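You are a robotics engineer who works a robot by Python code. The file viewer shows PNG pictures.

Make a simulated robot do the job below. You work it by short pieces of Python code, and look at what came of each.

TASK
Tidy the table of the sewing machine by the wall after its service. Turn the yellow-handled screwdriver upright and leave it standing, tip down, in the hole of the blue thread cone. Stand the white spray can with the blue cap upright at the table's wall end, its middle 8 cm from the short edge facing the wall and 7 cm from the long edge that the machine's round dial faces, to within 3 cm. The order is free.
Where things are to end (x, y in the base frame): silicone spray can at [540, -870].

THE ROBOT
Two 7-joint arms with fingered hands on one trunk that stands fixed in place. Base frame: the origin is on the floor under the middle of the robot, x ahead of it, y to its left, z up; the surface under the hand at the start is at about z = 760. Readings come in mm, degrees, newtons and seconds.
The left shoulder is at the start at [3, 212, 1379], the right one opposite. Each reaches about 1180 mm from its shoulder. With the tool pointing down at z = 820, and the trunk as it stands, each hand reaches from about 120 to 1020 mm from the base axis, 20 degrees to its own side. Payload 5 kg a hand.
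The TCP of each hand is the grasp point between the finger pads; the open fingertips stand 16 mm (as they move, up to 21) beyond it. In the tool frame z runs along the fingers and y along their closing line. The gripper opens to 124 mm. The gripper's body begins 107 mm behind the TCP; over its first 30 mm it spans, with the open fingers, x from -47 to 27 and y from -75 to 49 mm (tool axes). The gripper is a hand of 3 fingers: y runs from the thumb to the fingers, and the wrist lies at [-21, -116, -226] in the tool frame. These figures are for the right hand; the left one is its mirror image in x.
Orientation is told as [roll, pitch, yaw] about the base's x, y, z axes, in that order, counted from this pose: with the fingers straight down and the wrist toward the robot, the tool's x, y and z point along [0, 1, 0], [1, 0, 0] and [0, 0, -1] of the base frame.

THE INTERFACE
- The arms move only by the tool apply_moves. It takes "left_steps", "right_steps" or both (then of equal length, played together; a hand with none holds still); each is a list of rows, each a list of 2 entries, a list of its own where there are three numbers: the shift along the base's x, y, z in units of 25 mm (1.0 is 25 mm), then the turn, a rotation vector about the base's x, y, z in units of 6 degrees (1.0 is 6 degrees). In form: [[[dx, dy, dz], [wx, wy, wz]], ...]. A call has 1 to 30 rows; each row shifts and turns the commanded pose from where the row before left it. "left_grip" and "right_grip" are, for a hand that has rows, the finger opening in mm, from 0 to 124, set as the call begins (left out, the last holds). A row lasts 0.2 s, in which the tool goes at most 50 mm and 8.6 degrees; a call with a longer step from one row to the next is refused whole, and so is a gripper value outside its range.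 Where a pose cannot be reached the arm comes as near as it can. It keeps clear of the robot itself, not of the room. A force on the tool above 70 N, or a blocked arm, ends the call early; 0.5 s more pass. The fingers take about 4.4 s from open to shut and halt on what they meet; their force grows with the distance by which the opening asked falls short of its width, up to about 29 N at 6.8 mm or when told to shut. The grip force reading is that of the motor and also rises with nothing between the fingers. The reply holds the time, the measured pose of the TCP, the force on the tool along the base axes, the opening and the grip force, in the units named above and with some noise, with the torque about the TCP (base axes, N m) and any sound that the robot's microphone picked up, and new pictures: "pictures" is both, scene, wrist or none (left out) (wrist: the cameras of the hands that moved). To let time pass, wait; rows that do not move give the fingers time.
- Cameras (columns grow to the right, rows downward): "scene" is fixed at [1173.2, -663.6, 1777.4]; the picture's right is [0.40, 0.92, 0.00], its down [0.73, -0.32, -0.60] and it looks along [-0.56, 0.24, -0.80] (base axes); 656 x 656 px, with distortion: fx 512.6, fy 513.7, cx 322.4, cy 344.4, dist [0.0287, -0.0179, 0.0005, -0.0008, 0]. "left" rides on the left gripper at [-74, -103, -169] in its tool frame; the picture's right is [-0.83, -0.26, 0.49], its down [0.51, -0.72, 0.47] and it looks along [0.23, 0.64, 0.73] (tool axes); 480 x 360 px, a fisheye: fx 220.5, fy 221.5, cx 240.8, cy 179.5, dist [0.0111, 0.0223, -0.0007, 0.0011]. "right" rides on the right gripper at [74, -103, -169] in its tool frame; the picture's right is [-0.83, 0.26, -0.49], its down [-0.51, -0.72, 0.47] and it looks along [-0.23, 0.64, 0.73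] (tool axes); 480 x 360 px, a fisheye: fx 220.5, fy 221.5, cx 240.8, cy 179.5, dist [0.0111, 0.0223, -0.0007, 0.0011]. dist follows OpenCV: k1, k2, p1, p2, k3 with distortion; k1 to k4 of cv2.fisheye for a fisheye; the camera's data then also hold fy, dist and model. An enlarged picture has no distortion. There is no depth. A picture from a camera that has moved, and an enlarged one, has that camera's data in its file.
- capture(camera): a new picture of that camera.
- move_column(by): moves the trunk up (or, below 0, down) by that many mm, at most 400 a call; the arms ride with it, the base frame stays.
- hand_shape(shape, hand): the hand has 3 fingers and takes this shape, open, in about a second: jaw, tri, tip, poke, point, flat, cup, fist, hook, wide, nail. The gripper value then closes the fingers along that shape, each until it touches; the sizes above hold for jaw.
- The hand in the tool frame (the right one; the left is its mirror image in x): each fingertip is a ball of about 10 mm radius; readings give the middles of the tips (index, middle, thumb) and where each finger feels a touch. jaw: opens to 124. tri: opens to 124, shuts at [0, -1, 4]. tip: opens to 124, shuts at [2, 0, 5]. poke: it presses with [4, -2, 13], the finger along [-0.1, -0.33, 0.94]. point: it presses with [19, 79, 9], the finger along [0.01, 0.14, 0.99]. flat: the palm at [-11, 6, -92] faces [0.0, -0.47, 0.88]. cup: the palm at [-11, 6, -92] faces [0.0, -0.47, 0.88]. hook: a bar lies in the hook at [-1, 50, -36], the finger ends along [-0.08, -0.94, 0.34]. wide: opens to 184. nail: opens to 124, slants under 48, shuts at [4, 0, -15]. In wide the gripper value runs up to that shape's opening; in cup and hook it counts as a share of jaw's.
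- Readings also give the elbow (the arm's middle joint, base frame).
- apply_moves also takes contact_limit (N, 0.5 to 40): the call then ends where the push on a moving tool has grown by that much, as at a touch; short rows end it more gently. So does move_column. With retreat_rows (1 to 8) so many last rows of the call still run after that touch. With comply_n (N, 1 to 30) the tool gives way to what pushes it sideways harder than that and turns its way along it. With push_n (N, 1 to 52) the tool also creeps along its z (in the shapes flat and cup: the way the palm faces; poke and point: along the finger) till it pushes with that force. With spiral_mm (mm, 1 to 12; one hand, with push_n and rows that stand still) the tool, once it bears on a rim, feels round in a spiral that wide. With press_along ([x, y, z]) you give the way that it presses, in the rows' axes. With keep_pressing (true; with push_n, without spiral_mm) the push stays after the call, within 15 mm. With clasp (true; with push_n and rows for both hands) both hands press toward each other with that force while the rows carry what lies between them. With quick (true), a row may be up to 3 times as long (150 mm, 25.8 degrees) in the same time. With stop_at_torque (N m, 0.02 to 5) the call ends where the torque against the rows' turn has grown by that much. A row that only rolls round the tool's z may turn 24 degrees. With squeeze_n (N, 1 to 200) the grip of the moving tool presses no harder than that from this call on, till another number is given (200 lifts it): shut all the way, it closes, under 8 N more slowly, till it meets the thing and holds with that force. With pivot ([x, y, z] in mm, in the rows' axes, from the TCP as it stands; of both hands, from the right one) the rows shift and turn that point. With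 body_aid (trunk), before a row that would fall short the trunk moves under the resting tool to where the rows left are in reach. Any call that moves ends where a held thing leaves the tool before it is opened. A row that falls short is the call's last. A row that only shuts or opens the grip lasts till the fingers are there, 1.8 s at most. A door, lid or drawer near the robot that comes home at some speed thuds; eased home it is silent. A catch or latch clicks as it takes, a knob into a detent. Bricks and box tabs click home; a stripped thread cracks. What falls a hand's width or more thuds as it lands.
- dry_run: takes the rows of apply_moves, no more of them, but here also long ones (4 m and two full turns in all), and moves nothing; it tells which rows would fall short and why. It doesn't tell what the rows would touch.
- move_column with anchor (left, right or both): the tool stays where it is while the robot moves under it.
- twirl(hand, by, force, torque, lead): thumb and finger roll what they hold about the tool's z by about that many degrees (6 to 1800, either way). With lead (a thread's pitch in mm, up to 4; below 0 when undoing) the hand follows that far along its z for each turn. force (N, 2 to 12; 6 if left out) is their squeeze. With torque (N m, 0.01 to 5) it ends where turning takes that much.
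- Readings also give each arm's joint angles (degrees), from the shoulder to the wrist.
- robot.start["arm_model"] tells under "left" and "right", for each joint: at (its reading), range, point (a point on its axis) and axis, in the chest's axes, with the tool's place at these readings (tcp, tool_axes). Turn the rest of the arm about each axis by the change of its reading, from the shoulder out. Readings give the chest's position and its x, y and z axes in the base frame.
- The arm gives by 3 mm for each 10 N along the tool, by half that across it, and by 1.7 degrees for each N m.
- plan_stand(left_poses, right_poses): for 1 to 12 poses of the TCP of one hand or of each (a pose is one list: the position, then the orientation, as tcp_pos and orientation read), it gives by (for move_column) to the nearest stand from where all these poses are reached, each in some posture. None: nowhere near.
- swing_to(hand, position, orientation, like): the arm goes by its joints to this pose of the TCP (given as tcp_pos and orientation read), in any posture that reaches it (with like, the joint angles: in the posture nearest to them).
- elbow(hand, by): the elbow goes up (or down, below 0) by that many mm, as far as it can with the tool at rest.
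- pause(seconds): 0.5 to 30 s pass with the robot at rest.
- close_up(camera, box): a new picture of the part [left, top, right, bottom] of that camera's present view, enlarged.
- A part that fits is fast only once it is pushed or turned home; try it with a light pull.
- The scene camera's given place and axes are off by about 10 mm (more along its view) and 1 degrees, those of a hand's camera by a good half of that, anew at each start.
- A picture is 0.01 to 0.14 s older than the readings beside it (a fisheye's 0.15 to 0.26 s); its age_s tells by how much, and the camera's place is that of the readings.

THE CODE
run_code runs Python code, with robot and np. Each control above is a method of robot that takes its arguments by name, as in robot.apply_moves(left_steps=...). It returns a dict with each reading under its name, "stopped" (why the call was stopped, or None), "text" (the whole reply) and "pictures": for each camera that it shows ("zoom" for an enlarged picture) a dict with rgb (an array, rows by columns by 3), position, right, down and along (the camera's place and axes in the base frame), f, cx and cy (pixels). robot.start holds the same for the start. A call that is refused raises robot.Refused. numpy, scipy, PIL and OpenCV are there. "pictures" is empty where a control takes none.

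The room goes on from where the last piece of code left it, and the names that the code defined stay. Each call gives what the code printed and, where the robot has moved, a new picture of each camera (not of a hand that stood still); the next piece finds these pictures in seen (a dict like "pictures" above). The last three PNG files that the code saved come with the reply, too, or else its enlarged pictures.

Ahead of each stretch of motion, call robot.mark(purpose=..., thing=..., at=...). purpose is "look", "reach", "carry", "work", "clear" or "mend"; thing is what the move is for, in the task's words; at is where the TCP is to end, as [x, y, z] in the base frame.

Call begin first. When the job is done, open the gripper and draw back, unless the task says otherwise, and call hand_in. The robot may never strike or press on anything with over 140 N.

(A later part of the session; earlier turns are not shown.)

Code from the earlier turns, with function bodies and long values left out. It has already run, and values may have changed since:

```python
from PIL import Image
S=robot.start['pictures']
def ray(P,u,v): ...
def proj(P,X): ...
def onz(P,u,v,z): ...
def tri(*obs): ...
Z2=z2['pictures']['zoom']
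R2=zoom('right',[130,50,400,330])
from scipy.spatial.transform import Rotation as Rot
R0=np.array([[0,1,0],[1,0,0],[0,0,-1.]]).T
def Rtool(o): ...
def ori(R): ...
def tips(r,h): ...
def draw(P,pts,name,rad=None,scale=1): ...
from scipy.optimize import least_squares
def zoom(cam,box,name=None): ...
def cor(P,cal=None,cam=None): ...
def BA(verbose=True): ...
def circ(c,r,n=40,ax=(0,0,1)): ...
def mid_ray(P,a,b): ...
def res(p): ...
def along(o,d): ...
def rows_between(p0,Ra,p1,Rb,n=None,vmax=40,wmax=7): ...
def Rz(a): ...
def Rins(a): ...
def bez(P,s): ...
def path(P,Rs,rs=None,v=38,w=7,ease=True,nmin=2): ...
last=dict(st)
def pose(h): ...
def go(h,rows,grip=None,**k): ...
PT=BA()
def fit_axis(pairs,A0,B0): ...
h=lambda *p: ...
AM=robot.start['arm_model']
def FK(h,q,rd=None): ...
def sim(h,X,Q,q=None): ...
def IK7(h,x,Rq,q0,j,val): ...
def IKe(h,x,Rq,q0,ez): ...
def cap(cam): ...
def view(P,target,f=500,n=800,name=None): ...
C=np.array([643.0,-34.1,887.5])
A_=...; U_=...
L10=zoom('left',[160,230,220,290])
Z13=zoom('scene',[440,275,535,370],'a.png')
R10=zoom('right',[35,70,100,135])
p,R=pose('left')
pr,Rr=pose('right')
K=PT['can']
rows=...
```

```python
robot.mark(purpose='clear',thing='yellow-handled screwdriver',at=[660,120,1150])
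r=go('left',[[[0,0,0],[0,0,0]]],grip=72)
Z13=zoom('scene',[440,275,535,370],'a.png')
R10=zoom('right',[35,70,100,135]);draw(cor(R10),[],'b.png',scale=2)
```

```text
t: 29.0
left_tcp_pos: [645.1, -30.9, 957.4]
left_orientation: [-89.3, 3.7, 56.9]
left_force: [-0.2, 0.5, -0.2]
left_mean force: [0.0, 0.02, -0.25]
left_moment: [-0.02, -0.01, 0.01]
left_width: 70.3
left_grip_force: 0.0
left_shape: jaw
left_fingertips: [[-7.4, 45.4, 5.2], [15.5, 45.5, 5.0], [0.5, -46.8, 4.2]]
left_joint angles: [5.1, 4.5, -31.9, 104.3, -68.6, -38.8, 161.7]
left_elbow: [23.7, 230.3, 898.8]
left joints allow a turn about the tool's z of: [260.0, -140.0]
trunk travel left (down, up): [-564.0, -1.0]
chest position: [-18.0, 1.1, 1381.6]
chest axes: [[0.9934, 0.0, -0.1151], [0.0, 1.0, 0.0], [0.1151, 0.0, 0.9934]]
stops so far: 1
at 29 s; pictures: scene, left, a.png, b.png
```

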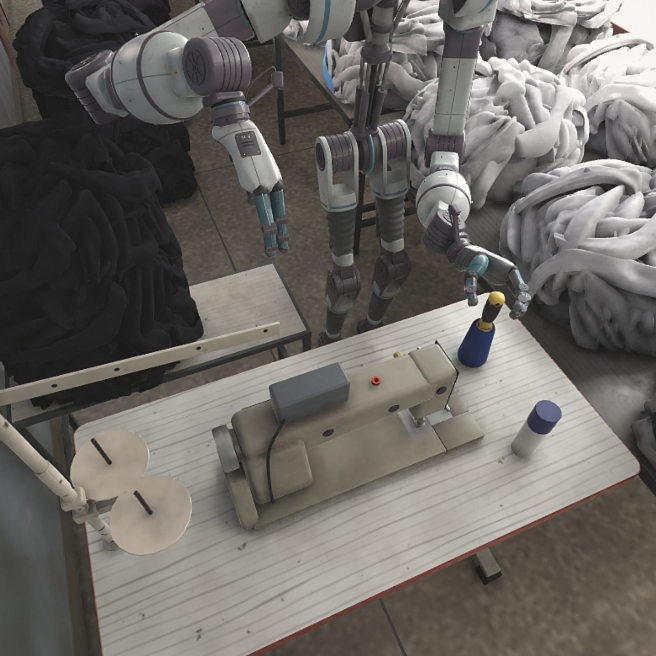

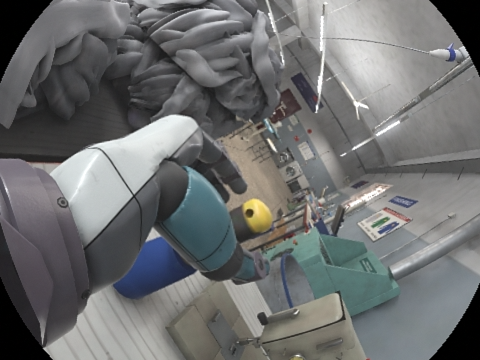

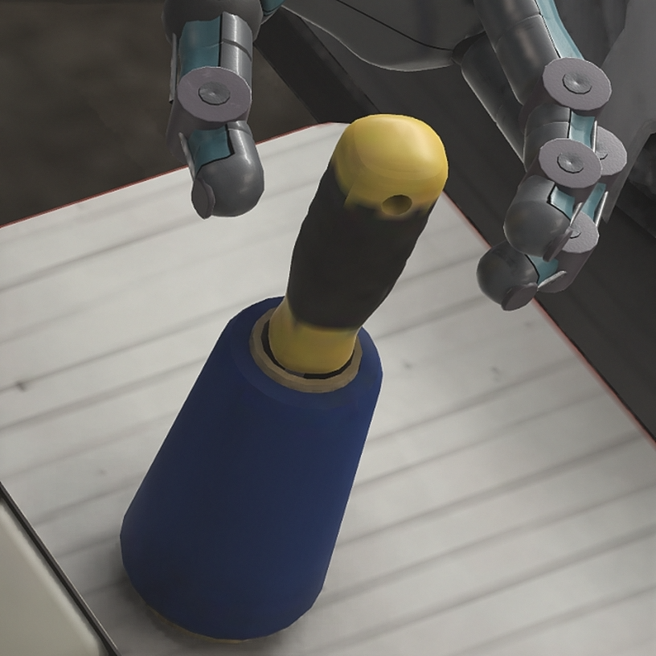

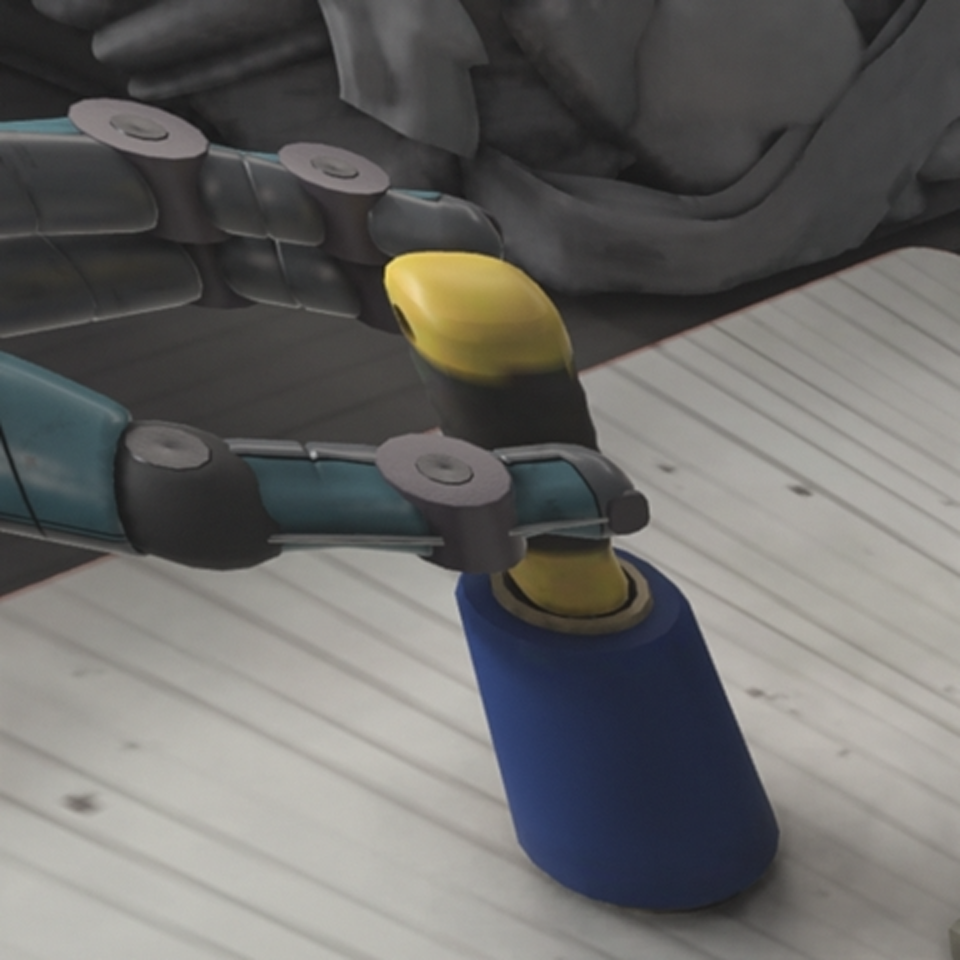

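```python
p,R=pose('left')
rows,X,Q=path([p,p+[0,0,110],p+[0,10,170],[660,120,1150]],[R,R,Rz(25)@R],[0,.15,1],v=32)
print(X.round())
r=go('left',rows)
Z15=zoom('scene',[480,370,590,480]);draw(cor(Z15),circ(PT['can'],23),'a.png')
```

```text
[[ 645.  -31.  957.]
 [ 645.  -31.  968.]
 [ 645.  -30.  991.]
 [ 645.  -28. 1021.]
 [ 646.  -23. 1051.]
 [ 647.  -12. 1080.]
 [ 648.    6. 1104.]
 [ 651.   30. 1122.]
 [ 654.   58. 1135.]
 [ 657.   87. 1144.]
 [ 659.  110. 1148.]
 [ 660.  120. 1150.]]
t: 31.8
left_tcp_pos: [659.5, 120.7, 1150.0]
left_orientation: [-89.2, 4.1, 81.9]
left_force: [0.8, 0.3, 0.5]
left_moment: [0.02, -0.02, 0.0]
left_width: 70.7
left_grip_force: 0.1
left_shape: jaw
left_fingertips: [[-7.4, 45.4, 5.2], [15.5, 45.5, 5.0], [0.5, -46.8, 4.2]]
left_joint angles: [17.5, 10.5, -32.3, 121.7, -58.1, -75.0, 146.3]
left_elbow: [125.0, 276.2, 920.4]
left joints allow a turn about the tool's z of: [360.0, -100.0]
trunk travel left (down, up): [-564.0, -1.0]
chest position: [-17.7, 1.1, 1381.5]
chest axes: [[0.9933, 0.0, -0.1158], [0.0, 1.0, 0.0], [0.1158, 0.0, 0.9933]]
stops so far: 1
at 32 s; pictures: scene, left, a.png
```

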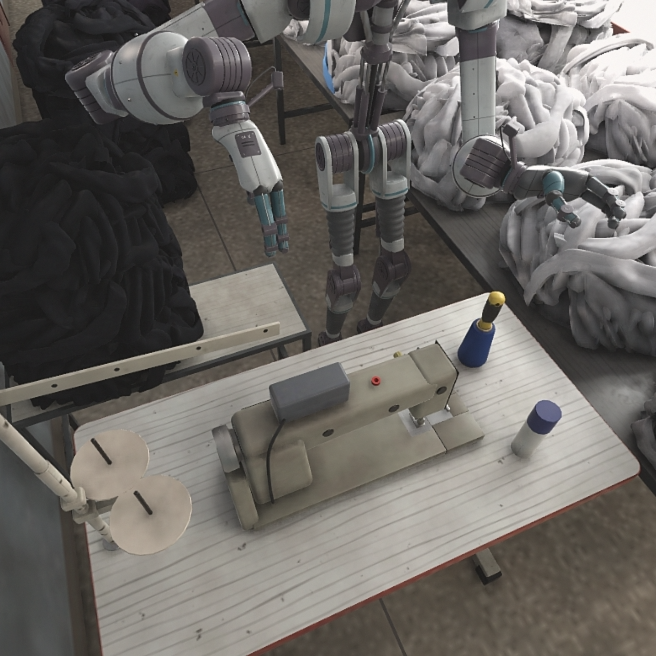

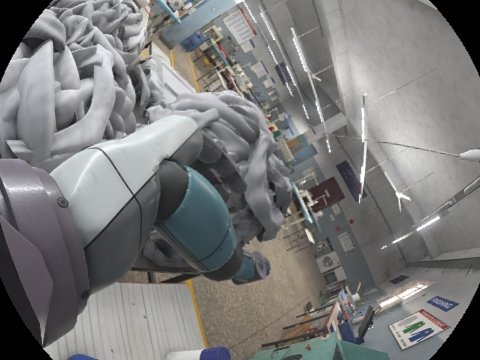

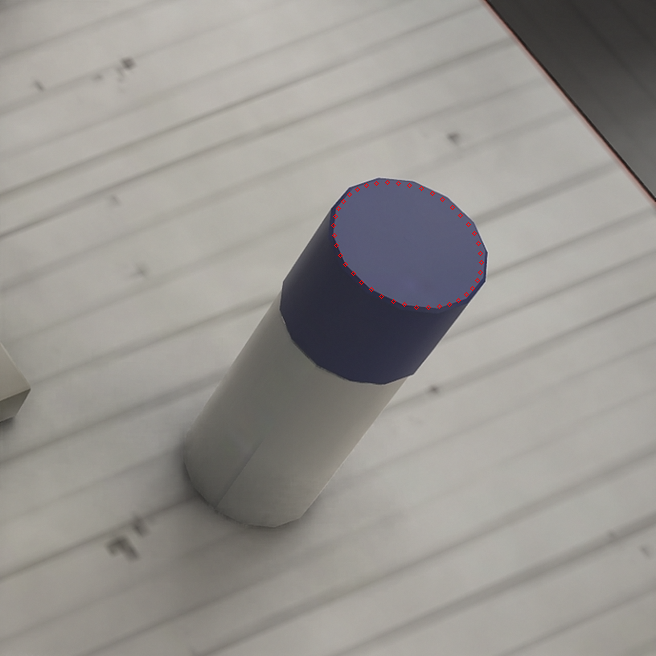

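```python
K=PT['can'];print([ (z,np.linalg.norm(onz(cor(Z2),350,381,z)[:2]-K[:2]).round(1)) for z in (860,865,870,875,880)])
sc=cor(S['scene']);b=onz(sc,203,335,586);print(b,[(z,proj(sc,[b[0]-60,b[1]-40,z]).round()) for z in (800,900,1000,1100)])
print('box top',[(z,onz(sc,343,363,z).round(),onz(sc,349,386,z).round(),onz(sc,270,385,z).round()) for z in (1030,1050,1070)], tri((sc,342,363),(cor(R2),192,131)))
p,R=pose('right');RK=Rz(12)@R0;pre=np.array([K[0],K[1],962])
rows,X,Q=path([p,[680,-280,1180],pre+[0,0,215],pre],[R,RK],v=42)
print(X.round());print(robot.dry_run(right_steps=rows+[[[0,0,-1],[0,0,0]]]*4)['text'])
robot.mark(purpose='reach',thing='white spray can with the blue cap',at=[float(K[0]),float(K[1]),863.])
r=go('right',rows,grip=84)
R11=zoom('right',[130,150,310,330]);draw(cor(R11),circ(K,23)+[PT['kG']]+list(tips(last,'right')),'a.png',rad=.7,scale=2)
Z15=zoom('scene',[480,340,620,480]);draw(cor(Z15),list(tips(last,'right')),'b.png',10)
```

```text
[(860, np.float64(18.5)), (865, np.float64(21.6)), (870, np.float64(24.7)), (875, np.float64(28.0)), (880, np.float64(31.3))]
[ 181.73225329 -615.03986028  586.        ] [(800, array([[168., 273.]])), (900, array([[159., 244.]])), (1000, array([[149., 212.]])), (1100, array([[137., 174.]]))]
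box top [(1030, array([ 709., -418., 1030.]), array([ 757., -428., 1030.]), array([ 704., -553., 1030.])), (1050, array([ 721., -424., 1050.]), array([ 768., -434., 1050.]), array([ 717., -556., 1050.])), (1070, array([ 734., -431., 1070.]), array([ 780., -440., 1070.]), array([ 729., -559., 1070.]))] (array([ 737.1, -432.3, 1075.5]), [1.8, 1.8])
[[ 453. -465. 1163.]
 [ 464. -456. 1163.]
 [ 487. -437. 1165.]
 [ 518. -411. 1167.]
 [ 549. -384. 1168.]
 [ 579. -357. 1169.]
 [ 610. -330. 1169.]
 [ 640. -303. 1168.]
 [ 670. -276. 1166.]
 [ 699. -248. 1162.]
 [ 728. -221. 1157.]
 [ 757. -193. 1149.]
 [ 785. -166. 1138.]
 [ 812. -139. 1123.]
 [ 837. -115. 1104.]
 [ 859.  -93. 1077.]
 [ 875.  -76. 1044.]
 [ 885.  -66. 1006.]
 [ 888.  -63.  976.]
 [ 888.  -63.  962.]]
every row is in reach
right fingertips at the last pose, as now bent (base frame): [[955.0, -39.0, 857.0], [961.0, -63.0, 856.0], [817.0, -78.0, 859.0]]
t: 32.9
right_tcp_pos: [451.8, -464.3, 1164.7]
right_orientation: [0.0, 0.0, 0.0]
right_force: [0.0, -0.4, -0.4]
right_moment: [0.03, 0.01, 0.0]
right_width: 123.6
right_grip_force: 0.0
right_shape: jaw
right_fingertips: [[8.4, 70.8, 3.9], [-15.5, 71.9, 4.3], [-0.5, -71.9, 1.6]]
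right_joint angles: [-8.9, 63.6, 33.7, 133.3, 63.6, -85.5, 25.8]
right_elbow: [-20.6, -648.3, 1182.4]
right joints allow a turn about the tool's z of: [60.0, -210.0]
the right forearm leant on something, up to 31 N
trunk travel left (down, up): [-564.0, 0.0]
chest position: [-17.4, 0.3, 1381.6]
chest axes: [[0.9932, -0.0001, -0.1166], [0.0, 1.0, -0.0006], [0.1166, 0.0006, 0.9932]]
stops so far: 2
stopped in row 1 (right hand): the arm was blocked; the commanded pose is now the measured one
at 33 s; pictures: scene, a.png, b.png
```

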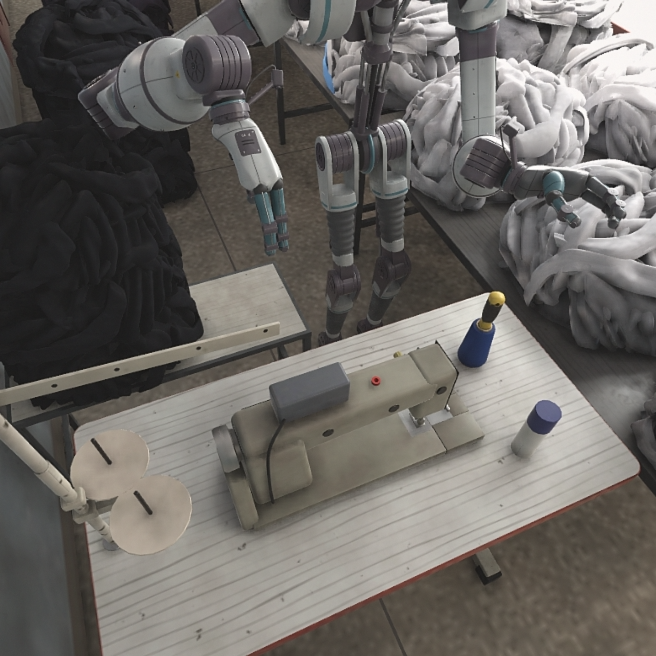

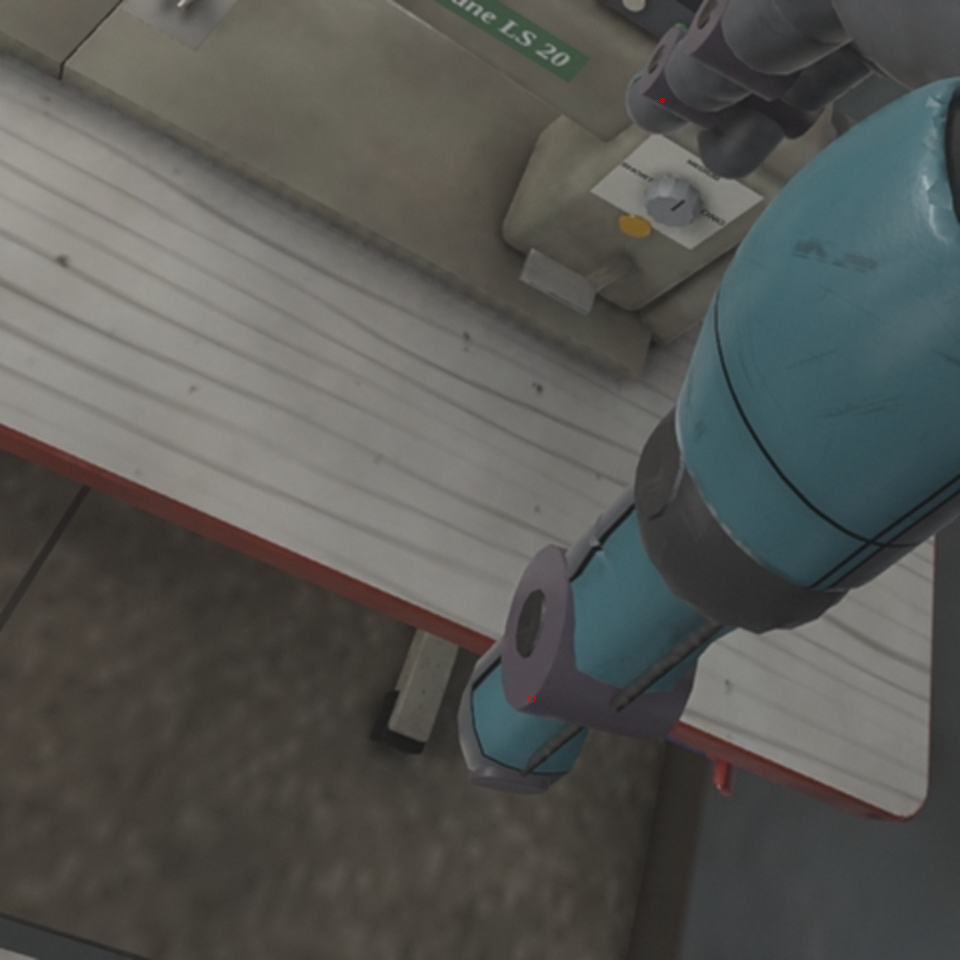

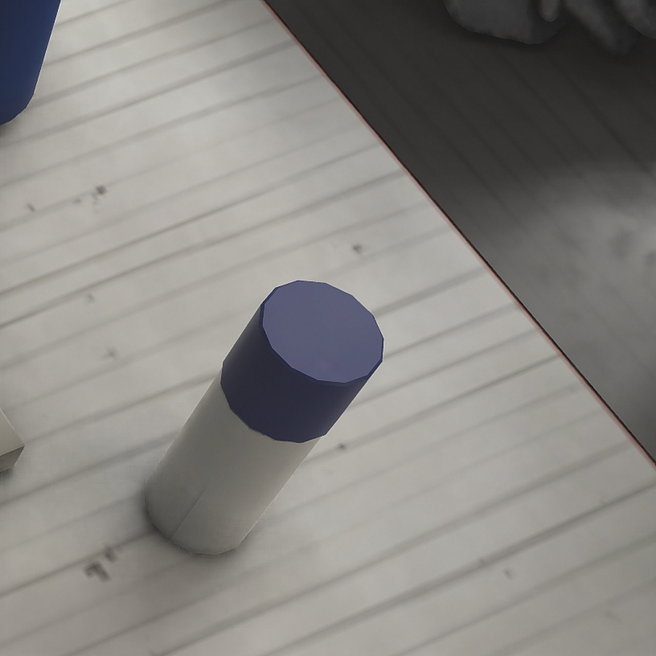

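```python
def nulldir(h,q):
    p,R,P,A=FK(h,q);J=np.r_[np.cross(A,p-P).T/1000,A.T*.3];n=np.linalg.svd(J)[2][-1]
    s=swv(h,q+n*.1)-swv(h,q);return n*.1/s
def swv(h,q):
    P=FK(h,q)[2];a=P[5]-P[1];a/=np.linalg.norm(a);e=P[3]-P[1]
    dn=np.array([0,0,-1.])+a*a[2];dn/=np.linalg.norm(dn);out=np.cross(a,dn)*(1 if h=='left' else -1)
    return np.degrees(np.arctan2(e@out,e@dn))
REC=[('left',[69.0,10.8,-52.5,85.2,26.3,-92.9,49.6]),('left',[48.7,11.6,-77.9,102.7,7.3,-93.2,84.9]),('left',[45.7,11.7,-80,96.5,4.1,-86.1,86.4]),('left',[47.4,7.9,-83.5,93.9,5.8,-79.5,79.3]),('left',[20.7,22.8,-44.6,118.9,-43.2,-49.1,152.2]),('left',[10.3,14.5,-35,111.4,-48.8,-35.2,150.7]),('left',[6.1,6.6,-32.8,107.3,-64.8,-38.7,157.2]),('left',[5.1,4.5,-31.9,104.3,-68.7,-38.7,161.7]),('left',[17.5,10.5,-32.3,121.7,-58.1,-75,146.3]),('right',[-15.5,67.3,37,133.3,64.8,-80.9,28]),('right',[-8.9,63.6,33.7,133.3,63.6,-85.5,25.8])]
for hh,q in REC:
    q=np.array(q);rg=np.array(AM[hh]['range']);mid=rg.mean(1);hf=(rg[:,1]-rg[:,0])/2;n=nulldir(hh,q);u=(q-mid)/hf
    out=[]
    for pw in (2,4,6,8):
        g=(pw*u**(pw-1)*n/hf).sum();H=(pw*(pw-1)*u**(pw-2)*(n/hf)**2).sum();out.append(round(-g/H,1))
    print(hh,round(swv(hh,q),1),n.round(2),out)
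Z16=zoom('scene',[0,0,330,430])
Image.fromarray((255*(Z16['rgb']/255.)**.5).astype(np.uint8)).resize((1100,1100),Image.LANCZOS).save('a.png')
P=cap('right');Image.fromarray((255*(P['rgb']/255.)**.6).astype(np.uint8)).resize((960,720),Image.LANCZOS).save('b.png')
```

```text
left 49.1 [ 0.53  0.4  -0.86 -0.    0.74  0.31  0.63] [np.float64(4.1), np.float64(36.0), np.float64(37.9), np.float64(33.4)]
left 51.6 [ 0.75  0.16 -0.81  0.    0.63  0.1   0.8 ] [np.float64(-30.4), np.float64(-11.1), np.float64(3.6), np.float64(16.2)]
left 51.5 [ 0.72  0.12 -0.84  0.    0.58  0.06  0.77] [np.float64(-37.1), np.float64(-20.8), np.float64(-8.8), np.float64(-1.8)]
left 52.4 [ 0.71  0.08 -0.81  0.    0.51  0.08  0.77] [np.float64(-41.2), np.float64(-22.4), np.float64(-10.0), np.float64(-3.8)]
left 32.3 [ 0.63  0.59 -0.8  -0.   -0.11 -0.61  0.86] [np.float64(-24.2), np.float64(-27.3), np.float64(-28.2), np.float64(-23.8)]
left 18.6 [ 0.47  0.65 -0.72 -0.   -0.28 -0.64  0.98] [np.float64(-16.1), np.float64(-17.3), np.float64(-19.8), np.float64(-18.4)]
left 7.1 [ 0.42  0.65 -0.68 -0.    0.11 -0.75  0.57] [np.float64(2.7), np.float64(-3.5), np.float64(-12.5), np.float64(-17.9)]
left 4.1 [ 0.4   0.65 -0.68 -0.    0.21 -0.76  0.48] [np.float64(8.2), np.float64(0.5), np.float64(-9.8), np.float64(-17.0)]
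left 16.5 [ 0.46  0.71 -0.62 -0.    0.3  -0.77  0.49] [np.float64(-5.4), np.float64(-10.2), np.float64(-12.4), np.float64(-14.4)]
right 65.5 [-1.38  0.71  0.81  0.    0.26  0.86  0.41] [np.float64(-14.6), np.float64(0.9), np.float64(3.8), np.float64(4.9)]
right 60.2 [-1.1   0.74  0.52  0.    0.29  0.85  0.42] [np.float64(-5.8), np.float64(9.7), np.float64(11.5), np.float64(11.0)]
at 33 s; pictures: a.png, b.png
```

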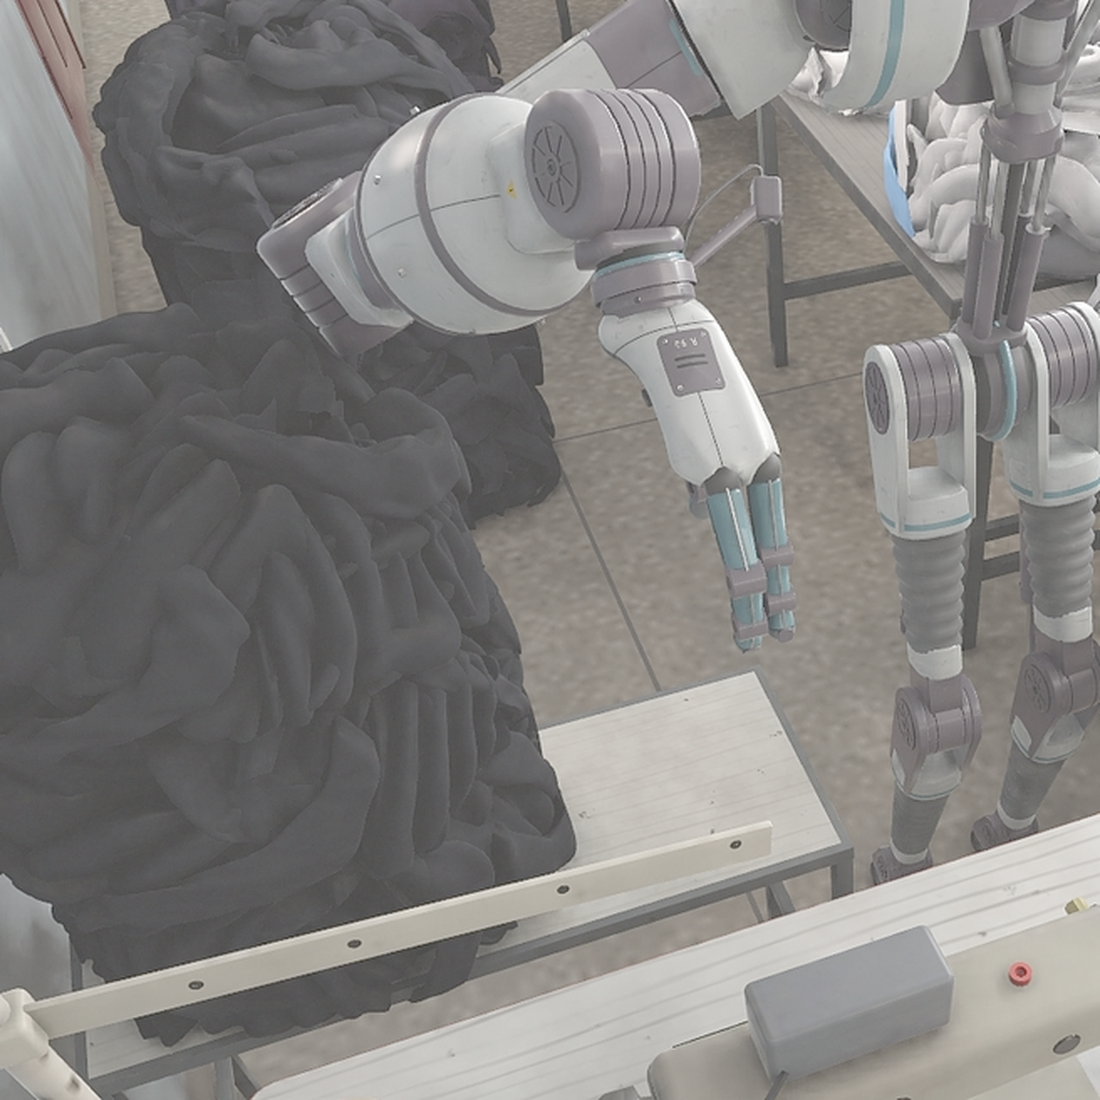

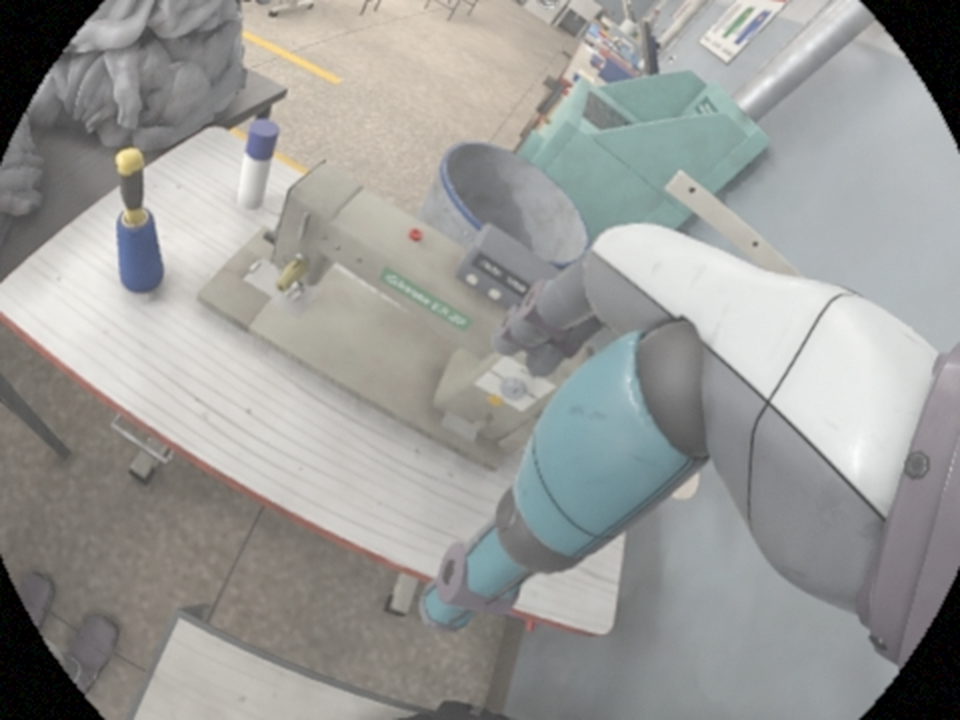

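```python
N=np.array([nulldir(hh,np.array(q)) for hh,q in REC[:9]]);Qs=np.array([q for _,q in REC[:9]])
for sl in (slice(0,9),slice(1,9)):
    b=(N[sl]*Qs[sl]).sum(1);qs=np.linalg.lstsq(N[sl][:,[0,1,2,4,5,6]],b,rcond=None)[0];print(qs.round(),((N[sl][:,[0,1,2,4,5,6]]@qs-b)/(N[sl]**2).sum(1)).round(1))
k=656/1100;zc=cor(Z16)
for n,(u,v),z in [('tbl fr',(853,846),586),('tbl br',(755,670),586),('tbl fl',(78,1085),586),('foot r',(576,850),586),('foot f',(470,965),586),('foot f2',(165,1040),586)]: print(n,onz(zc,u*k,v*k,z).round())
for (u,v) in [(468,480),(440,410),(340,370),(180,305),(0,360),(370,760),(200,900),(20,870)]:
    print((u,v),[onz(zc,u*k,v*k,z).round() for z in (900,1000,1100)])
pc=cor(P)
for (u,v) in [(410,716),(460,704),(530,714)]: print([onz(pc,u/2,v/2,z).round() for z in (600,800,1000,1100)])
print('wall foot',onz(pc,522/2,700/2,0),onz(pc,530/2,640/2,0),onz(pc,522/2,700/2,100),onz(sc,70,560,100),onz(sc,75,650,100))
```

```text
[262.  87.  98. -67.  11. 104.] [-0.2  3.5 -3.2 -0.4 -0.  -0.4  1.7  1.6 -2.5]
[ 313. -124.  243.  -10. -179.  218.] [ 1.8 -3.5  1.8 -0.2 -0.3  2.  -0.  -1.1]
tbl fr [ 288. -315.  586.]
tbl br [ -28. -324.  586.]
tbl fl [  282. -1150.   586.]
foot r [ 175. -612.  586.]
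foot f [ 286. -757.  586.]
foot f2 [  261. -1065.   586.]
(468, 480) [array([-101., -603.,  900.]), array([  45., -610., 1000.]), array([ 192., -616., 1100.])]
(440, 410) [array([-241., -606.,  900.]), array([ -79., -612., 1000.]), array([  83., -618., 1100.])]
(340, 370) [array([-364., -698.,  900.]), array([-188., -694., 1000.]), array([ -12., -690., 1100.])]
(180, 305) [array([-581., -858.,  900.]), array([-380., -836., 1000.]), array([-179., -813., 1100.])]
(0, 360) [array([ -531., -1063.,   900.]), array([ -336., -1017.,  1000.]), array([-140., -971., 1100.])]
(370, 760) [array([ 271., -768.,  900.]), array([ 375., -756., 1000.]), array([ 479., -743., 1100.])]
(200, 900) [array([ 376., -922.,  900.]), array([ 468., -892., 1000.]), array([ 559., -862., 1100.])]
(20, 870) [array([  288., -1056.,   900.]), array([  390., -1011.,  1000.]), array([ 491., -966., 1100.])]
[array([ 265., -710.,  600.]), array([ 288., -622.,  800.]), array([ 312., -535., 1000.]), array([ 323., -491., 1100.])]
[array([ 307., -791.,  600.]), array([ 319., -681.,  800.]), array([ 330., -572., 1000.]), array([ 336., -517., 1100.])]
[array([ 315., -939.,  600.]), array([ 325., -789.,  800.]), array([ 334., -639., 1000.]), array([ 339., -564., 1100.])]
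wall foot [  329.3797081  -1342.63551123     0.        ] [  540.86475065 -1315.91290936     0.        ] [  330.93938479 -1271.07828589   100.        ] [  482.88072016 -1193.65120676   100.        ] [  735.61584781 -1205.66420024   100.        ]
at 33 s; pictures: none, as the robot has not moved
```

```python
BOX={'pile':([-200,-1150,0],[335,-590,1115]),'mach':([690,-700,760],[840,-200,1008]),'bed':([655,-680,760],[845,-130,785]),'knob':([648,-285,890],[700,-245,930]),'dial':([635,-620,790],[700,-500,940]),
 'ctl':([728,-568,1000],[795,-428,1078]),'bar':([742,-920,1222],[760,-535,1262]),'table':([470,-950,700],[1030,135,760]),'wall':([-500,-1400,0],[1500,-1190,2500]),'sd':([610,-68,760],[676,0,990]),'lhand':([380,-10,1080],[690,200,1260])}
CYL={'disc':(687,-850,70,925,965),'pin':(687,-850,10,950,1030),'disc2':(801,-805,70,925,965),'pole':(745,-915,25,760,1400)}
def sdf(X):
    o={}
    for n,(a,b) in BOX.items():
        d=np.maximum(np.array(a)-X,X-np.array(b));o[n]=np.linalg.norm(np.maximum(d,0),axis=1)+np.minimum(d.max(1),0)
    for n,(x,y,r,z0,z1) in CYL.items():
        d=np.stack([np.hypot(X[:,0]-x,X[:,1]-y)-r,np.maximum(z0-X[:,2],X[:,2]-z1)],1);o[n]=np.linalg.norm(np.maximum(d,0),axis=1)+np.minimum(d.max(1),0)
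    return o
HAND=[([9,50,4],11),([-16,50,5],11),([0,-50,3],12),([12,68,-30],16),([-20,72,-30],16),([12,45,-75],18),([-22,45,-75],18),([0,-58,-30],16),([0,-50,-80],26),([-10,5,-115],42),([-12,-40,-150],42),([-16,-80,-190],45),([80,-112,-182],24)]
def spheres(q,can_t=None):
    p,R,P,A=FK('right',q);s,e,w=P[1],P[3],P[5];u=(e-w)/np.linalg.norm(e-w)
    L=[(w,62,'wrist'),(e,72,'elbow')]+[(w+u*t,82,'bulb') for t in (110,160,215)]+[(w+u*t,48,'fore') for t in (280,330,380)]+[(s+(e-s)*t,52,'upper') for t in (.5,.65,.8)]
    L+=[(p+R@np.array(c),r,'hand') for c,r in HAND]
    if can_t is not None: L+=[(p+R@c,25,'can') for c in can_t]
    return L
def clear(q,can_t=None,skip=()):
    L=spheres(q,can_t);X=np.array([l[0] for l in L]);r=np.array([l[1] for l in L]);o=sdf(X)
    res=sorted((round(float((d-r).min())),n,L[int((d-r).argmin())][2]) for n,d in o.items() if n not in skip);return res
RG=np.array(AM['right']['range'])
def marg(q): return float(np.minimum(q-RG[:,0],RG[:,1]-q).min())
def IKs(x,Rq,sw,q0):
    def res(q):
        p,R,P,A=FK('right',q);a=P[5]-P[1];a/=np.linalg.norm(a);e=P[3]-P[1]
        dn=np.array([0,0,-1.])+a*a[2];dn/=np.linalg.norm(dn);s=np.degrees(np.arctan2(-e@np.cross(a,dn),e@dn))
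        return np.r_[(p-x),300*Rot.from_matrix(Rq@R.T).as_rotvec(),3*(s-sw)]
    s=least_squares(res,q0,method='lm',max_nfev=200);return s.x,s.cost
def Rx(a): return Rot.from_euler('x',a,degrees=True).as_matrix()
import time;t0=time.time();OUT=[]
for ph in (0,30,60):
  for ps in {0:(-70,-100,-130),30:(-90,-120,-150),60:(-110,-135,-160)}[ph]:
    q=np.array([30,20,20,70,60,-60,60.])
    for sw in (0,-20,-40,20):
        if sw==20: q=q00
        q,c=IKs(np.array([540,-870,860.]),Rz(ps)@Rx(ph)@R0,sw,q)
        if sw==0:q00=q
        print(ph,ps,sw,q.round(),round(c,1),round(marg(q)),clear(q)[:2])
print(time.time()-t0)
```

```text
0 -70 0 [ 31.  25.  44.  71. -13. -71.  21.] 0.0 44 [(-74, 'pile', 'bulb'), (46, 'disc', 'hand')]
0 -70 -20 [ 40.  18.  57.  71. -25. -67.   9.] 0.0 41 [(-42, 'pile', 'bulb'), (46, 'disc', 'hand')]
0 -70 -40 [ 50.  13.  71.  71. -35. -61.  -3.] 0.0 36 [(-8, 'pile', 'bulb'), (46, 'disc', 'hand')]
0 -70 20 [ 23.  34.  31.  71.  -1. -72.  34.] 0.0 43 [(-103, 'pile', 'bulb'), (46, 'disc', 'hand')]
0 -100 0 [ 36.  26.  38.  65. -30. -80.  54.] 0.0 35 [(-28, 'pile', 'bulb'), (45, 'disc', 'hand')]
0 -100 -20 [ 43.  19.  53.  65. -45. -74.  45.] 0.0 41 [(0, 'pile', 'bulb'), (45, 'disc', 'hand')]
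0 -100 -40 [ 53.  14.  67.  65. -59. -65.  38.] 0.0 37 [(30, 'pile', 'bulb'), (45, 'disc', 'hand')]
0 -100 20 [ 29.  35.  24.  65. -15. -85.  64.] 0.0 30 [(-52, 'pile', 'bulb'), (45, 'disc', 'hand')]
0 -130 0 [ 44.  30.  33.  49. -37. -93.  84.] 0.0 22 [(-8, 'pin', 'hand'), (4, 'pile', 'fore')]
0 -130 -20 [ 50.  24.  49.  49. -55. -87.  78.] 0.0 28 [(-8, 'pin', 'hand'), (20, 'disc', 'hand')]
0 -130 -40 [ 57.  19.  64.  49. -73. -79.  74.] 0.0 36 [(-8, 'pin', 'hand'), (20, 'disc', 'hand')]
0 -130 20 [ 40.  37.  17.  49. -18. -97.  92.] 0.0 18 [(-32, 'pile', 'fore'), (-8, 'pin', 'hand')]
30 -90 0 [ 23.  21.  50.  79.  -3. -59.  47.] 0.0 44 [(-103, 'pile', 'bulb'), (77, 'table', 'hand')]
30 -90 -20 [ 34.  14.  63.  79. -10. -57.  32.] 0.0 37 [(-75, 'pile', 'bulb'), (77, 'table', 'hand')]
30 -90 -40 [ 45.  10.  76.  79. -16. -54.  17.] 0.0 33 [(-48, 'pile', 'bulb'), (77, 'table', 'hand')]
30 -90 20 [ 14.  29.  38.  79.   4. -59.  63.] 0.0 52 [(-127, 'pile', 'bulb'), (77, 'table', 'hand')]
30 -120 0 [ 27.  19.  42.  77. -30. -69.  87.] 0.0 42 [(-44, 'pile', 'bulb'), (61, 'disc', 'hand')]
30 -120 -20 [ 36.  11.  56.  77. -41. -61.  75.] 0.0 34 [(-16, 'pile', 'bulb'), (61, 'disc', 'hand')]
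30 -120 -40 [ 47.   6.  70.  77. -50. -52.  64.] 0.0 29 [(12, 'pile', 'bulb'), (61, 'disc', 'hand')]
30 -120 20 [ 19.  29.  29.  77. -19. -74.  99.] 0.0 41 [(-77, 'pile', 'bulb'), (61, 'disc', 'hand')]
30 -150 0 [ 36.  22.  35.  63. -45. -86. 118.] 0.0 29 [(0, 'pile', 'bulb'), (34, 'disc', 'hand')]
30 -150 -20 [ 43.  15.  50.  63. -61. -78. 111.] 0.0 37 [(33, 'pile', 'bulb'), (34, 'disc', 'hand')]
30 -150 -40 [ 51.   9.  65.  63. -76. -68. 107.] 0.0 32 [(34, 'disc', 'hand'), (53, 'pin', 'hand')]
30 -150 20 [ 30.  31.  20.  63. -28. -93. 126.] 0.0 22 [(-26, 'pile', 'bulb'), (34, 'disc', 'hand')]
60 -110 0 [ 17.  13.  50.  81. -17. -33.  89.] 0.0 36 [(-97, 'pile', 'bulb'), (73, 'table', 'hand')]
60 -110 -20 [ 28.   6.  64.  81.  -9. -29.  63.] 0.0 29 [(-80, 'pile', 'bulb'), (73, 'table', 'hand')]
60 -110 -40 [ 40.   2.  79.  81.   0. -28.  35.] 0.0 25 [(-60, 'pile', 'bulb'), (73, 'table', 'hand')]
60 -110 20 [  8.  22.  37.  81. -20. -37. 111.] 0.0 45 [(-113, 'pile', 'bulb'), (73, 'table', 'hand')]
60 -135 0 [ 22.  13.  41.  76. -54. -52. 131.] 0.0 36 [(-22, 'pile', 'bulb'), (62, 'disc', 'hand')]
60 -135 -20 [ 31.   5.  55.  76. -63. -41. 122.] 0.0 28 [(2, 'pile', 'bulb'), (62, 'disc', 'hand')]
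60 -135 -40 [ 41.  -0.  71.  76. -71. -29. 113.] 0.0 23 [(22, 'pile', 'bulb'), (62, 'disc', 'hand')]
60 -135 20 [ 15.  23.  27.  76. -44. -62. 142.] 0.0 30 [(-52, 'pile', 'bulb'), (62, 'disc', 'hand')]
60 -160 0 [ 32.  18.  33.  60. -66. -76. 154.] 0.0 18 [(-1, 'dial', 'wrist'), (25, 'pile', 'bulb')]
60 -160 -20 [ 38.  10.  49.  60. -82. -66. 151.] 0.0 21 [(-1, 'dial', 'wrist'), (45, 'disc', 'hand')]
60 -160 -40 [ 47.   5.  65.  60. -99. -56. 151.] 0.0 21 [(-1, 'dial', 'wrist'), (45, 'disc', 'hand')]
60 -160 20 [ 28.  26.  17.  60. -49. -85. 160.] 0.0 12 [(-7, 'pile', 'bulb'), (-1, 'dial', 'wrist')]
0.7318370342254639
at 33 s; pictures: none, as the robot has not moved
```

```python
OUT=[]
for zg_ in (862,895):
 for ph in (-40,-25,-12,0,15):
  for ps in (0,-20,-40,-60,-80,-100):
    Rq=Rz(ps)@Rx(ph)@R0;x=np.array([540,-870,float(zg_)])
    q00,c=IKs(x,Rq,0,np.array([30,25,44,70,0,-70,-50.-ps+ph]))
    for sws in (range(0,171,10),range(-10,-51,-10)):
        q=q00
        for sw in sws:
            q,c=IKs(x,Rq,sw,q)
            if c<1 and marg(q)>5: OUT.append((zg_,ph,ps,sw,q.round(),round(marg(q)),clear(q)[:2]))
for zg_ in (862,895):
  for ph in (-40,-25,-12,0,15):
    for lo,hi in ((-50,30),(40,125),(130,170)):
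        c=[o for o in OUT if o[0]==zg_ and o[1]==ph and lo<=o[3]<=hi and o[5]>20]
        if c: print(max(c,key=lambda o:o[6][0][0]))
for o in OUT:
    if o[:3]==(862,0,-60): print(o)
```

```text
(862, -40, -20, -40, array([ 47.,   6.,  71.,  78., -24., -46., -70.]), 29, [(4, 'disc', 'hand'), (5, 'pile', 'bulb')])
(862, -40, -40, 120, array([  80.,   71., -112.,   71.,   35.,  -60.,   62.]), 35, [(-14, 'pile', 'bulb'), (-8, 'disc', 'hand')])
(862, -40, -80, 130, array([  81.,   52., -121.,   38.,   68.,  -77.,   68.]), 26, [(-30, 'disc', 'hand'), (5, 'mach', 'hand')])
(862, -25, -100, 0, array([ 51.,  32.,  28.,  36., -44., -88.,  51.]), 27, [(0, 'disc', 'hand'), (15, 'disc2', 'hand')])
(862, -25, -100, 80, array([ 58.,  53., -54.,  36.,  33., -90.,  75.]), 25, [(0, 'disc', 'hand'), (10, 'pile', 'fore')])
(862, -25, -100, 130, array([  83.,   54., -122.,   36.,   79.,  -77.,   84.]), 25, [(0, 'disc', 'hand'), (15, 'disc2', 'hand')])
(862, -12, -100, -20, array([ 48.,  22.,  49.,  54., -53., -79.,  45.]), 36, [(26, 'disc', 'hand'), (34, 'pile', 'bulb')])
(862, -12, -100, 120, array([  82.,   65., -112.,   54.,   67.,  -72.,   99.]), 35, [(26, 'disc', 'hand'), (28, 'pile', 'bulb')])
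(862, 0, -100, -50, array([ 58.,  12.,  75.,  65., -66., -60.,  35.]), 35, [(44, 'pile', 'bulb'), (45, 'disc', 'hand')])
(862, 0, -100, 120, array([  85.,   71., -114.,   65.,   61.,  -64.,  112.]), 33, [(11, 'pile', 'bulb'), (45, 'disc', 'hand')])
(862, 15, -100, -50, array([ 55.,   9.,  78.,  74., -48., -54.,  29.]), 32, [(19, 'pile', 'bulb'), (66, 'disc', 'hand')])
(862, 15, -100, 120, array([  82.,   78., -113.,   74.,   49.,  -54.,  130.]), 34, [(-26, 'pile', 'bulb'), (66, 'disc', 'hand')])
(895, -40, -20, -40, array([ 48.,   6.,  70.,  81., -24., -49., -70.]), 29, [(-1, 'disc', 'hand'), (8, 'pile', 'bulb')])
(895, -40, -40, 110, array([ 69.,  74., -92.,  74.,  31., -65.,  55.]), 50, [(-12, 'disc', 'hand'), (-8, 'pile', 'bulb')])
(895, -40, -80, 130, array([  87.,   55., -125.,   44.,   69.,  -79.,   69.]), 22, [(-15, 'disc', 'hand'), (5, 'mach', 'hand')])
(895, -25, -80, 0, array([ 42.,  27.,  33.,  58., -40., -83.,  28.]), 32, [(13, 'disc', 'hand'), (14, 'pile', 'fore')])
(895, -25, -80, 100, array([ 65.,  67., -78.,  58.,  45., -81.,  74.]), 34, [(13, 'disc', 'hand'), (15, 'pile', 'bulb')])
(895, -25, -100, 130, array([  88.,   56., -126.,   42.,   80.,  -79.,   85.]), 21, [(12, 'disc', 'hand'), (33, 'pin', 'hand')])
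(895, -12, -80, -40, array([ 54.,  14.,  66.,  67., -57., -65.,  12.]), 37, [(36, 'disc', 'hand'), (38, 'pile', 'bulb')])
(895, -12, -80, 120, array([  92.,   72., -121.,   67.,   60.,  -63.,   90.]), 26, [(35, 'pile', 'bulb'), (36, 'disc', 'hand')])
(895, 0, -100, -50, array([ 59.,  12.,  74.,  68., -66., -63.,  32.]), 35, [(46, 'disc', 'hand'), (48, 'pile', 'bulb')])
(895, 0, -100, 120, array([  93.,   73., -121.,   68.,   62.,  -65.,  112.]), 26, [(32, 'pile', 'bulb'), (46, 'disc', 'hand')])
(895, 15, -100, -50, array([ 56.,   8.,  77.,  77., -49., -57.,  28.]), 31, [(22, 'pile', 'bulb'), (64, 'disc', 'hand')])
(895, 15, -100, 120, array([  95.,   79., -124.,   77.,   50.,  -55.,  129.]), 23, [(-3, 'pile', 'bulb'), (64, 'disc', 'hand')])
(862, 0, -60, 0, array([ 30.,  26.,  46.,  72.,  -6., -69.,   9.]), 46, [(-86, 'pile', 'bulb'), (38, 'disc', 'hand')])
(862, 0, -60, 10, array([ 25.,  30.,  39.,  72.,  -0., -69.,  16.]), 46, [(-102, 'pile', 'bulb'), (38, 'disc', 'hand')])
(862, 0, -60, 20, array([ 21.,  34.,  33.,  72.,   6., -69.,  22.]), 46, [(-116, 'pile', 'bulb'), (38, 'disc', 'hand')])
(862, 0, -60, 30, array([ 18.,  39.,  27.,  72.,  11., -68.,  29.]), 47, [(-128, 'pile', 'bulb'), (38, 'disc', 'hand')])
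(862, 0, -60, 40, array([ 15.,  44.,  21.,  72.,  17., -67.,  35.]), 48, [(-125, 'pile', 'bulb'), (38, 'disc', 'hand')])
(862, 0, -60, 50, array([ 12.,  50.,  14.,  72.,  22., -65.,  41.]), 50, [(-112, 'pile', 'bulb'), (38, 'disc', 'hand')])
(862, 0, -60, 60, array([ 11.,  55.,   8.,  72.,  27., -62.,  47.]), 53, [(-100, 'pile', 'bulb'), (38, 'disc', 'hand')])
(862, 0, -60, 70, array([ 10.,  61.,  -0.,  72.,  32., -59.,  54.]), 56, [(-87, 'pile', 'bulb'), (38, 'disc', 'hand')])
(862, 0, -60, 80, array([ 11.,  67.,  -9.,  72.,  37., -56.,  59.]), 59, [(-74, 'pile', 'bulb'), (38, 'disc', 'hand')])
(862, 0, -60, 90, array([ 15.,  72., -22.,  72.,  42., -52.,  65.]), 63, [(-60, 'pile', 'bulb'), (38, 'disc', 'hand')])
(862, 0, -60, 100, array([ 26.,  77., -40.,  72.,  46., -48.,  71.]), 67, [(-47, 'pile', 'bulb'), (38, 'disc', 'hand')])
(862, 0, -60, 110, array([ 49.,  80., -71.,  72.,  50., -43.,  77.]), 67, [(-38, 'pile', 'bulb'), (38, 'disc', 'hand')])
(862, 0, -60, 120, array([  82.,   80., -112.,   72.,   53.,  -39.,   82.]), 35, [(-28, 'pile', 'bulb'), (38, 'disc', 'hand')])
(862, 0, -60, 130, array([ 104.,   76., -142.,   72.,   56.,  -34.,   88.]), 5, [(-18, 'pile', 'bulb'), (38, 'disc', 'hand')])
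(862, 0, -60, -10, array([ 34.,  22.,  52.,  72., -11., -68.,   3.]), 45, [(-70, 'pile', 'bulb'), (38, 'disc', 'hand')])
(862, 0, -60, -20, array([ 39.,  19.,  59.,  72., -17., -67.,  -4.]), 42, [(-54, 'pile', 'bulb'), (38, 'disc', 'hand')])
(862, 0, -60, -30, array([ 44.,  16.,  65.,  72., -22., -65., -10.]), 39, [(-37, 'pile', 'bulb'), (38, 'disc', 'hand')])
(862, 0, -60, -40, array([ 50.,  14.,  72.,  72., -27., -62., -16.]), 37, [(-21, 'pile', 'bulb'), (38, 'disc', 'hand')])
(862, 0, -60, -50, array([ 56.,  13.,  79.,  72., -32., -59., -22.]), 36, [(-5, 'pile', 'bulb'), (38, 'disc', 'hand')])
at 33 s; pictures: none, as the robot has not moved
```

```python
qn=np.array(last['right_joint angles'])
def jl(qa,qb,n=21,can_t=None,skip=()):
    out=[]
    for t in np.linspace(0,1,n):
        q=qa+(qb-qa)*t;p,R,P,A=FK('right',q);out.append((round(t,2),p.round(),round(float(np.degrees(np.arccos(-R[2,2])))),P[3].round(),clear(q,can_t,skip)[:2]))
    return out
for ps in (-30,-15,0,15):
    q=np.array([50,10,-30,60,0,-80,10.])
    for sw in (0,20,40,60,80,100):
        q,c=IKs(np.array([K[0],K[1],863.]),Rz(ps)@R0,sw,q);print(ps,sw,q.round(),round(c,1),round(marg(q)),clear(q,skip=('table','bed'))[:3])
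print(qn,clear(qn)[:2])
```

```text
-30 0 [ 49.  -9. -10.  55. -26. -72.  46.] 0.0 14 [(-43, 'lhand', 'bulb'), (5, 'sd', 'bulb'), (87, 'mach', 'bulb')]
-30 20 [ 52.  -1. -28.  55. -11. -75.  55.] 0.0 22 [(-28, 'lhand', 'bulb'), (10, 'sd', 'bulb'), (69, 'mach', 'bulb')]
-30 40 [ 58.   6. -46.  55.   4. -76.  65.] 0.0 29 [(-16, 'lhand', 'bulb'), (19, 'sd', 'bulb'), (58, 'mach', 'bulb')]
-30 60 [ 65.  11. -65.  55.  19. -74.  75.] 0.0 34 [(-7, 'lhand', 'bulb'), (32, 'sd', 'bulb'), (57, 'mach', 'bulb')]
-30 80 [ 74.  13. -85.  55.  34. -69.  84.] 0.0 36 [(-3, 'lhand', 'bulb'), (47, 'sd', 'bulb'), (67, 'mach', 'bulb')]
-30 100 [  83.   13. -105.   55.   48.  -63.   92.] 0.0 36 [(-4, 'lhand', 'bulb'), (62, 'sd', 'bulb'), (84, 'mach', 'bulb')]
-15 0 [ 48.  -8.  -9.  59. -17. -67.  29.] 0.0 15 [(-17, 'lhand', 'bulb'), (3, 'sd', 'bulb'), (63, 'mach', 'bulb')]
-15 20 [ 50.   1. -26.  59.  -4. -69.  39.] 0.0 24 [(-1, 'lhand', 'bulb'), (11, 'sd', 'bulb'), (50, 'mach', 'bulb')]
-15 40 [ 56.   9. -44.  59.  10. -69.  50.] 0.0 32 [(13, 'lhand', 'bulb'), (23, 'sd', 'bulb'), (41, 'mach', 'bulb')]
-15 60 [ 64.  14. -64.  59.  23. -66.  61.] 0.0 37 [(23, 'lhand', 'bulb'), (38, 'sd', 'bulb'), (42, 'mach', 'bulb')]
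-15 80 [ 73.  17. -84.  59.  35. -61.  71.] 0.0 40 [(27, 'lhand', 'bulb'), (52, 'mach', 'bulb'), (54, 'sd', 'bulb')]
-15 100 [  83.   16. -104.   59.   48.  -54.   80.] 0.0 39 [(26, 'lhand', 'bulb'), (66, 'mach', 'bulb'), (68, 'sd', 'bulb')]
0 0 [ 47.  -6.  -7.  60.  -6. -64.  10.] 0.0 17 [(10, 'lhand', 'bulb'), (10, 'sd', 'bulb'), (41, 'mach', 'bulb')]
0 20 [ 50.   3. -25.  60.   6. -64.  22.] 0.0 26 [(21, 'sd', 'bulb'), (26, 'lhand', 'bulb'), (29, 'mach', 'bulb')]
0 40 [ 55.  11. -43.  60.  18. -62.  33.] 0.0 34 [(24, 'mach', 'bulb'), (35, 'sd', 'bulb'), (40, 'lhand', 'bulb')]
0 60 [ 63.  17. -62.  60.  30. -58.  44.] 0.0 40 [(27, 'mach', 'bulb'), (49, 'lhand', 'wrist'), (51, 'sd', 'bulb')]
0 80 [ 73.  20. -83.  60.  41. -52.  54.] 0.0 43 [(37, 'mach', 'bulb'), (49, 'lhand', 'wrist'), (66, 'sd', 'bulb')]
0 100 [  83.   19. -104.   60.   52.  -45.   64.] 0.0 42 [(49, 'lhand', 'wrist'), (52, 'mach', 'bulb'), (77, 'sd', 'wrist')]
15 0 [ 48.  -5.  -5.  59.   5. -64.  -9.] 0.0 18 [(21, 'mach', 'bulb'), (24, 'sd', 'bulb'), (35, 'lhand', 'bulb')]
15 20 [ 50.   4. -23.  59.  17. -62.   3.] 0.0 27 [(11, 'mach', 'bulb'), (36, 'sd', 'bulb'), (51, 'lhand', 'bulb')]
15 40 [ 55.  12. -41.  59.  29. -58.  13.] 0.0 35 [(10, 'mach', 'bulb'), (51, 'sd', 'bulb'), (54, 'lhand', 'hand')]
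15 60 [ 63.  18. -61.  59.  41. -52.  24.] 0.0 41 [(16, 'mach', 'bulb'), (54, 'lhand', 'hand'), (67, 'sd', 'bulb')]
15 80 [ 72.  21. -82.  59.  52. -44.  33.] 0.0 44 [(29, 'mach', 'bulb'), (54, 'lhand', 'hand'), (76, 'sd', 'hand')]
15 100 [  82.   21. -103.   59.   62.  -36.   42.] 0.0 44 [(44, 'mach', 'bulb'), (54, 'lhand', 'hand'), (76, 'sd', 'hand')]
[ -8.9  63.6  33.7 133.3  63.6 -85.5  25.8] [(-3, 'pile', 'elbow'), (210, 'bar', 'hand')]
at 33 s; pictures: none, as the robot has not moved
```

```python
RK=Rz(-5)@R0
for z in (965,1000):
  for sw in (70,85):
    qp,c=IKs(np.array([K[0],K[1],z]),RK,sw,np.array([70,18,-75,60,35,-57,55.]));print('z',z,'sw',sw,qp.round())
    for o in jl(qn,qp,11): print('  ',o)
```

```text
z 965 sw 70 [ 73.  21. -71.  68.  37. -66.  54.]
code41:6: RuntimeWarning: invalid value encountered in arccos
  q=qa+(qb-qa)*t;p,R,P,A=FK('right',q);out.append((round(t,2),p.round(),round(float(np.degrees(np.arccos(-R[2,2])))),P[3].round(),clear(q,can_t,skip)[:2]))
Traceback (most recent call last):
  File "code42", line 6, in <module>
    for o in jl(qn,qp,11): print('  ',o)
             ~~^^^^^^^^^^
  File "code41", line 6, in jl
    q=qa+(qb-qa)*t;p,R,P,A=FK('right',q);out.append((round(t,2),p.round(),round(float(np.degrees(np.arccos(-R[2,2])))),P[3].round(),clear(q,can_t,skip)[:2]))
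                                                                          ~~~~~^^^^^^^^^^^^^^^^^^^^^^^^^^^^^^^^^^^^^^^
ValueError: cannot convert float NaN to integer
at 33 s; pictures: none, as the robot has not moved
```

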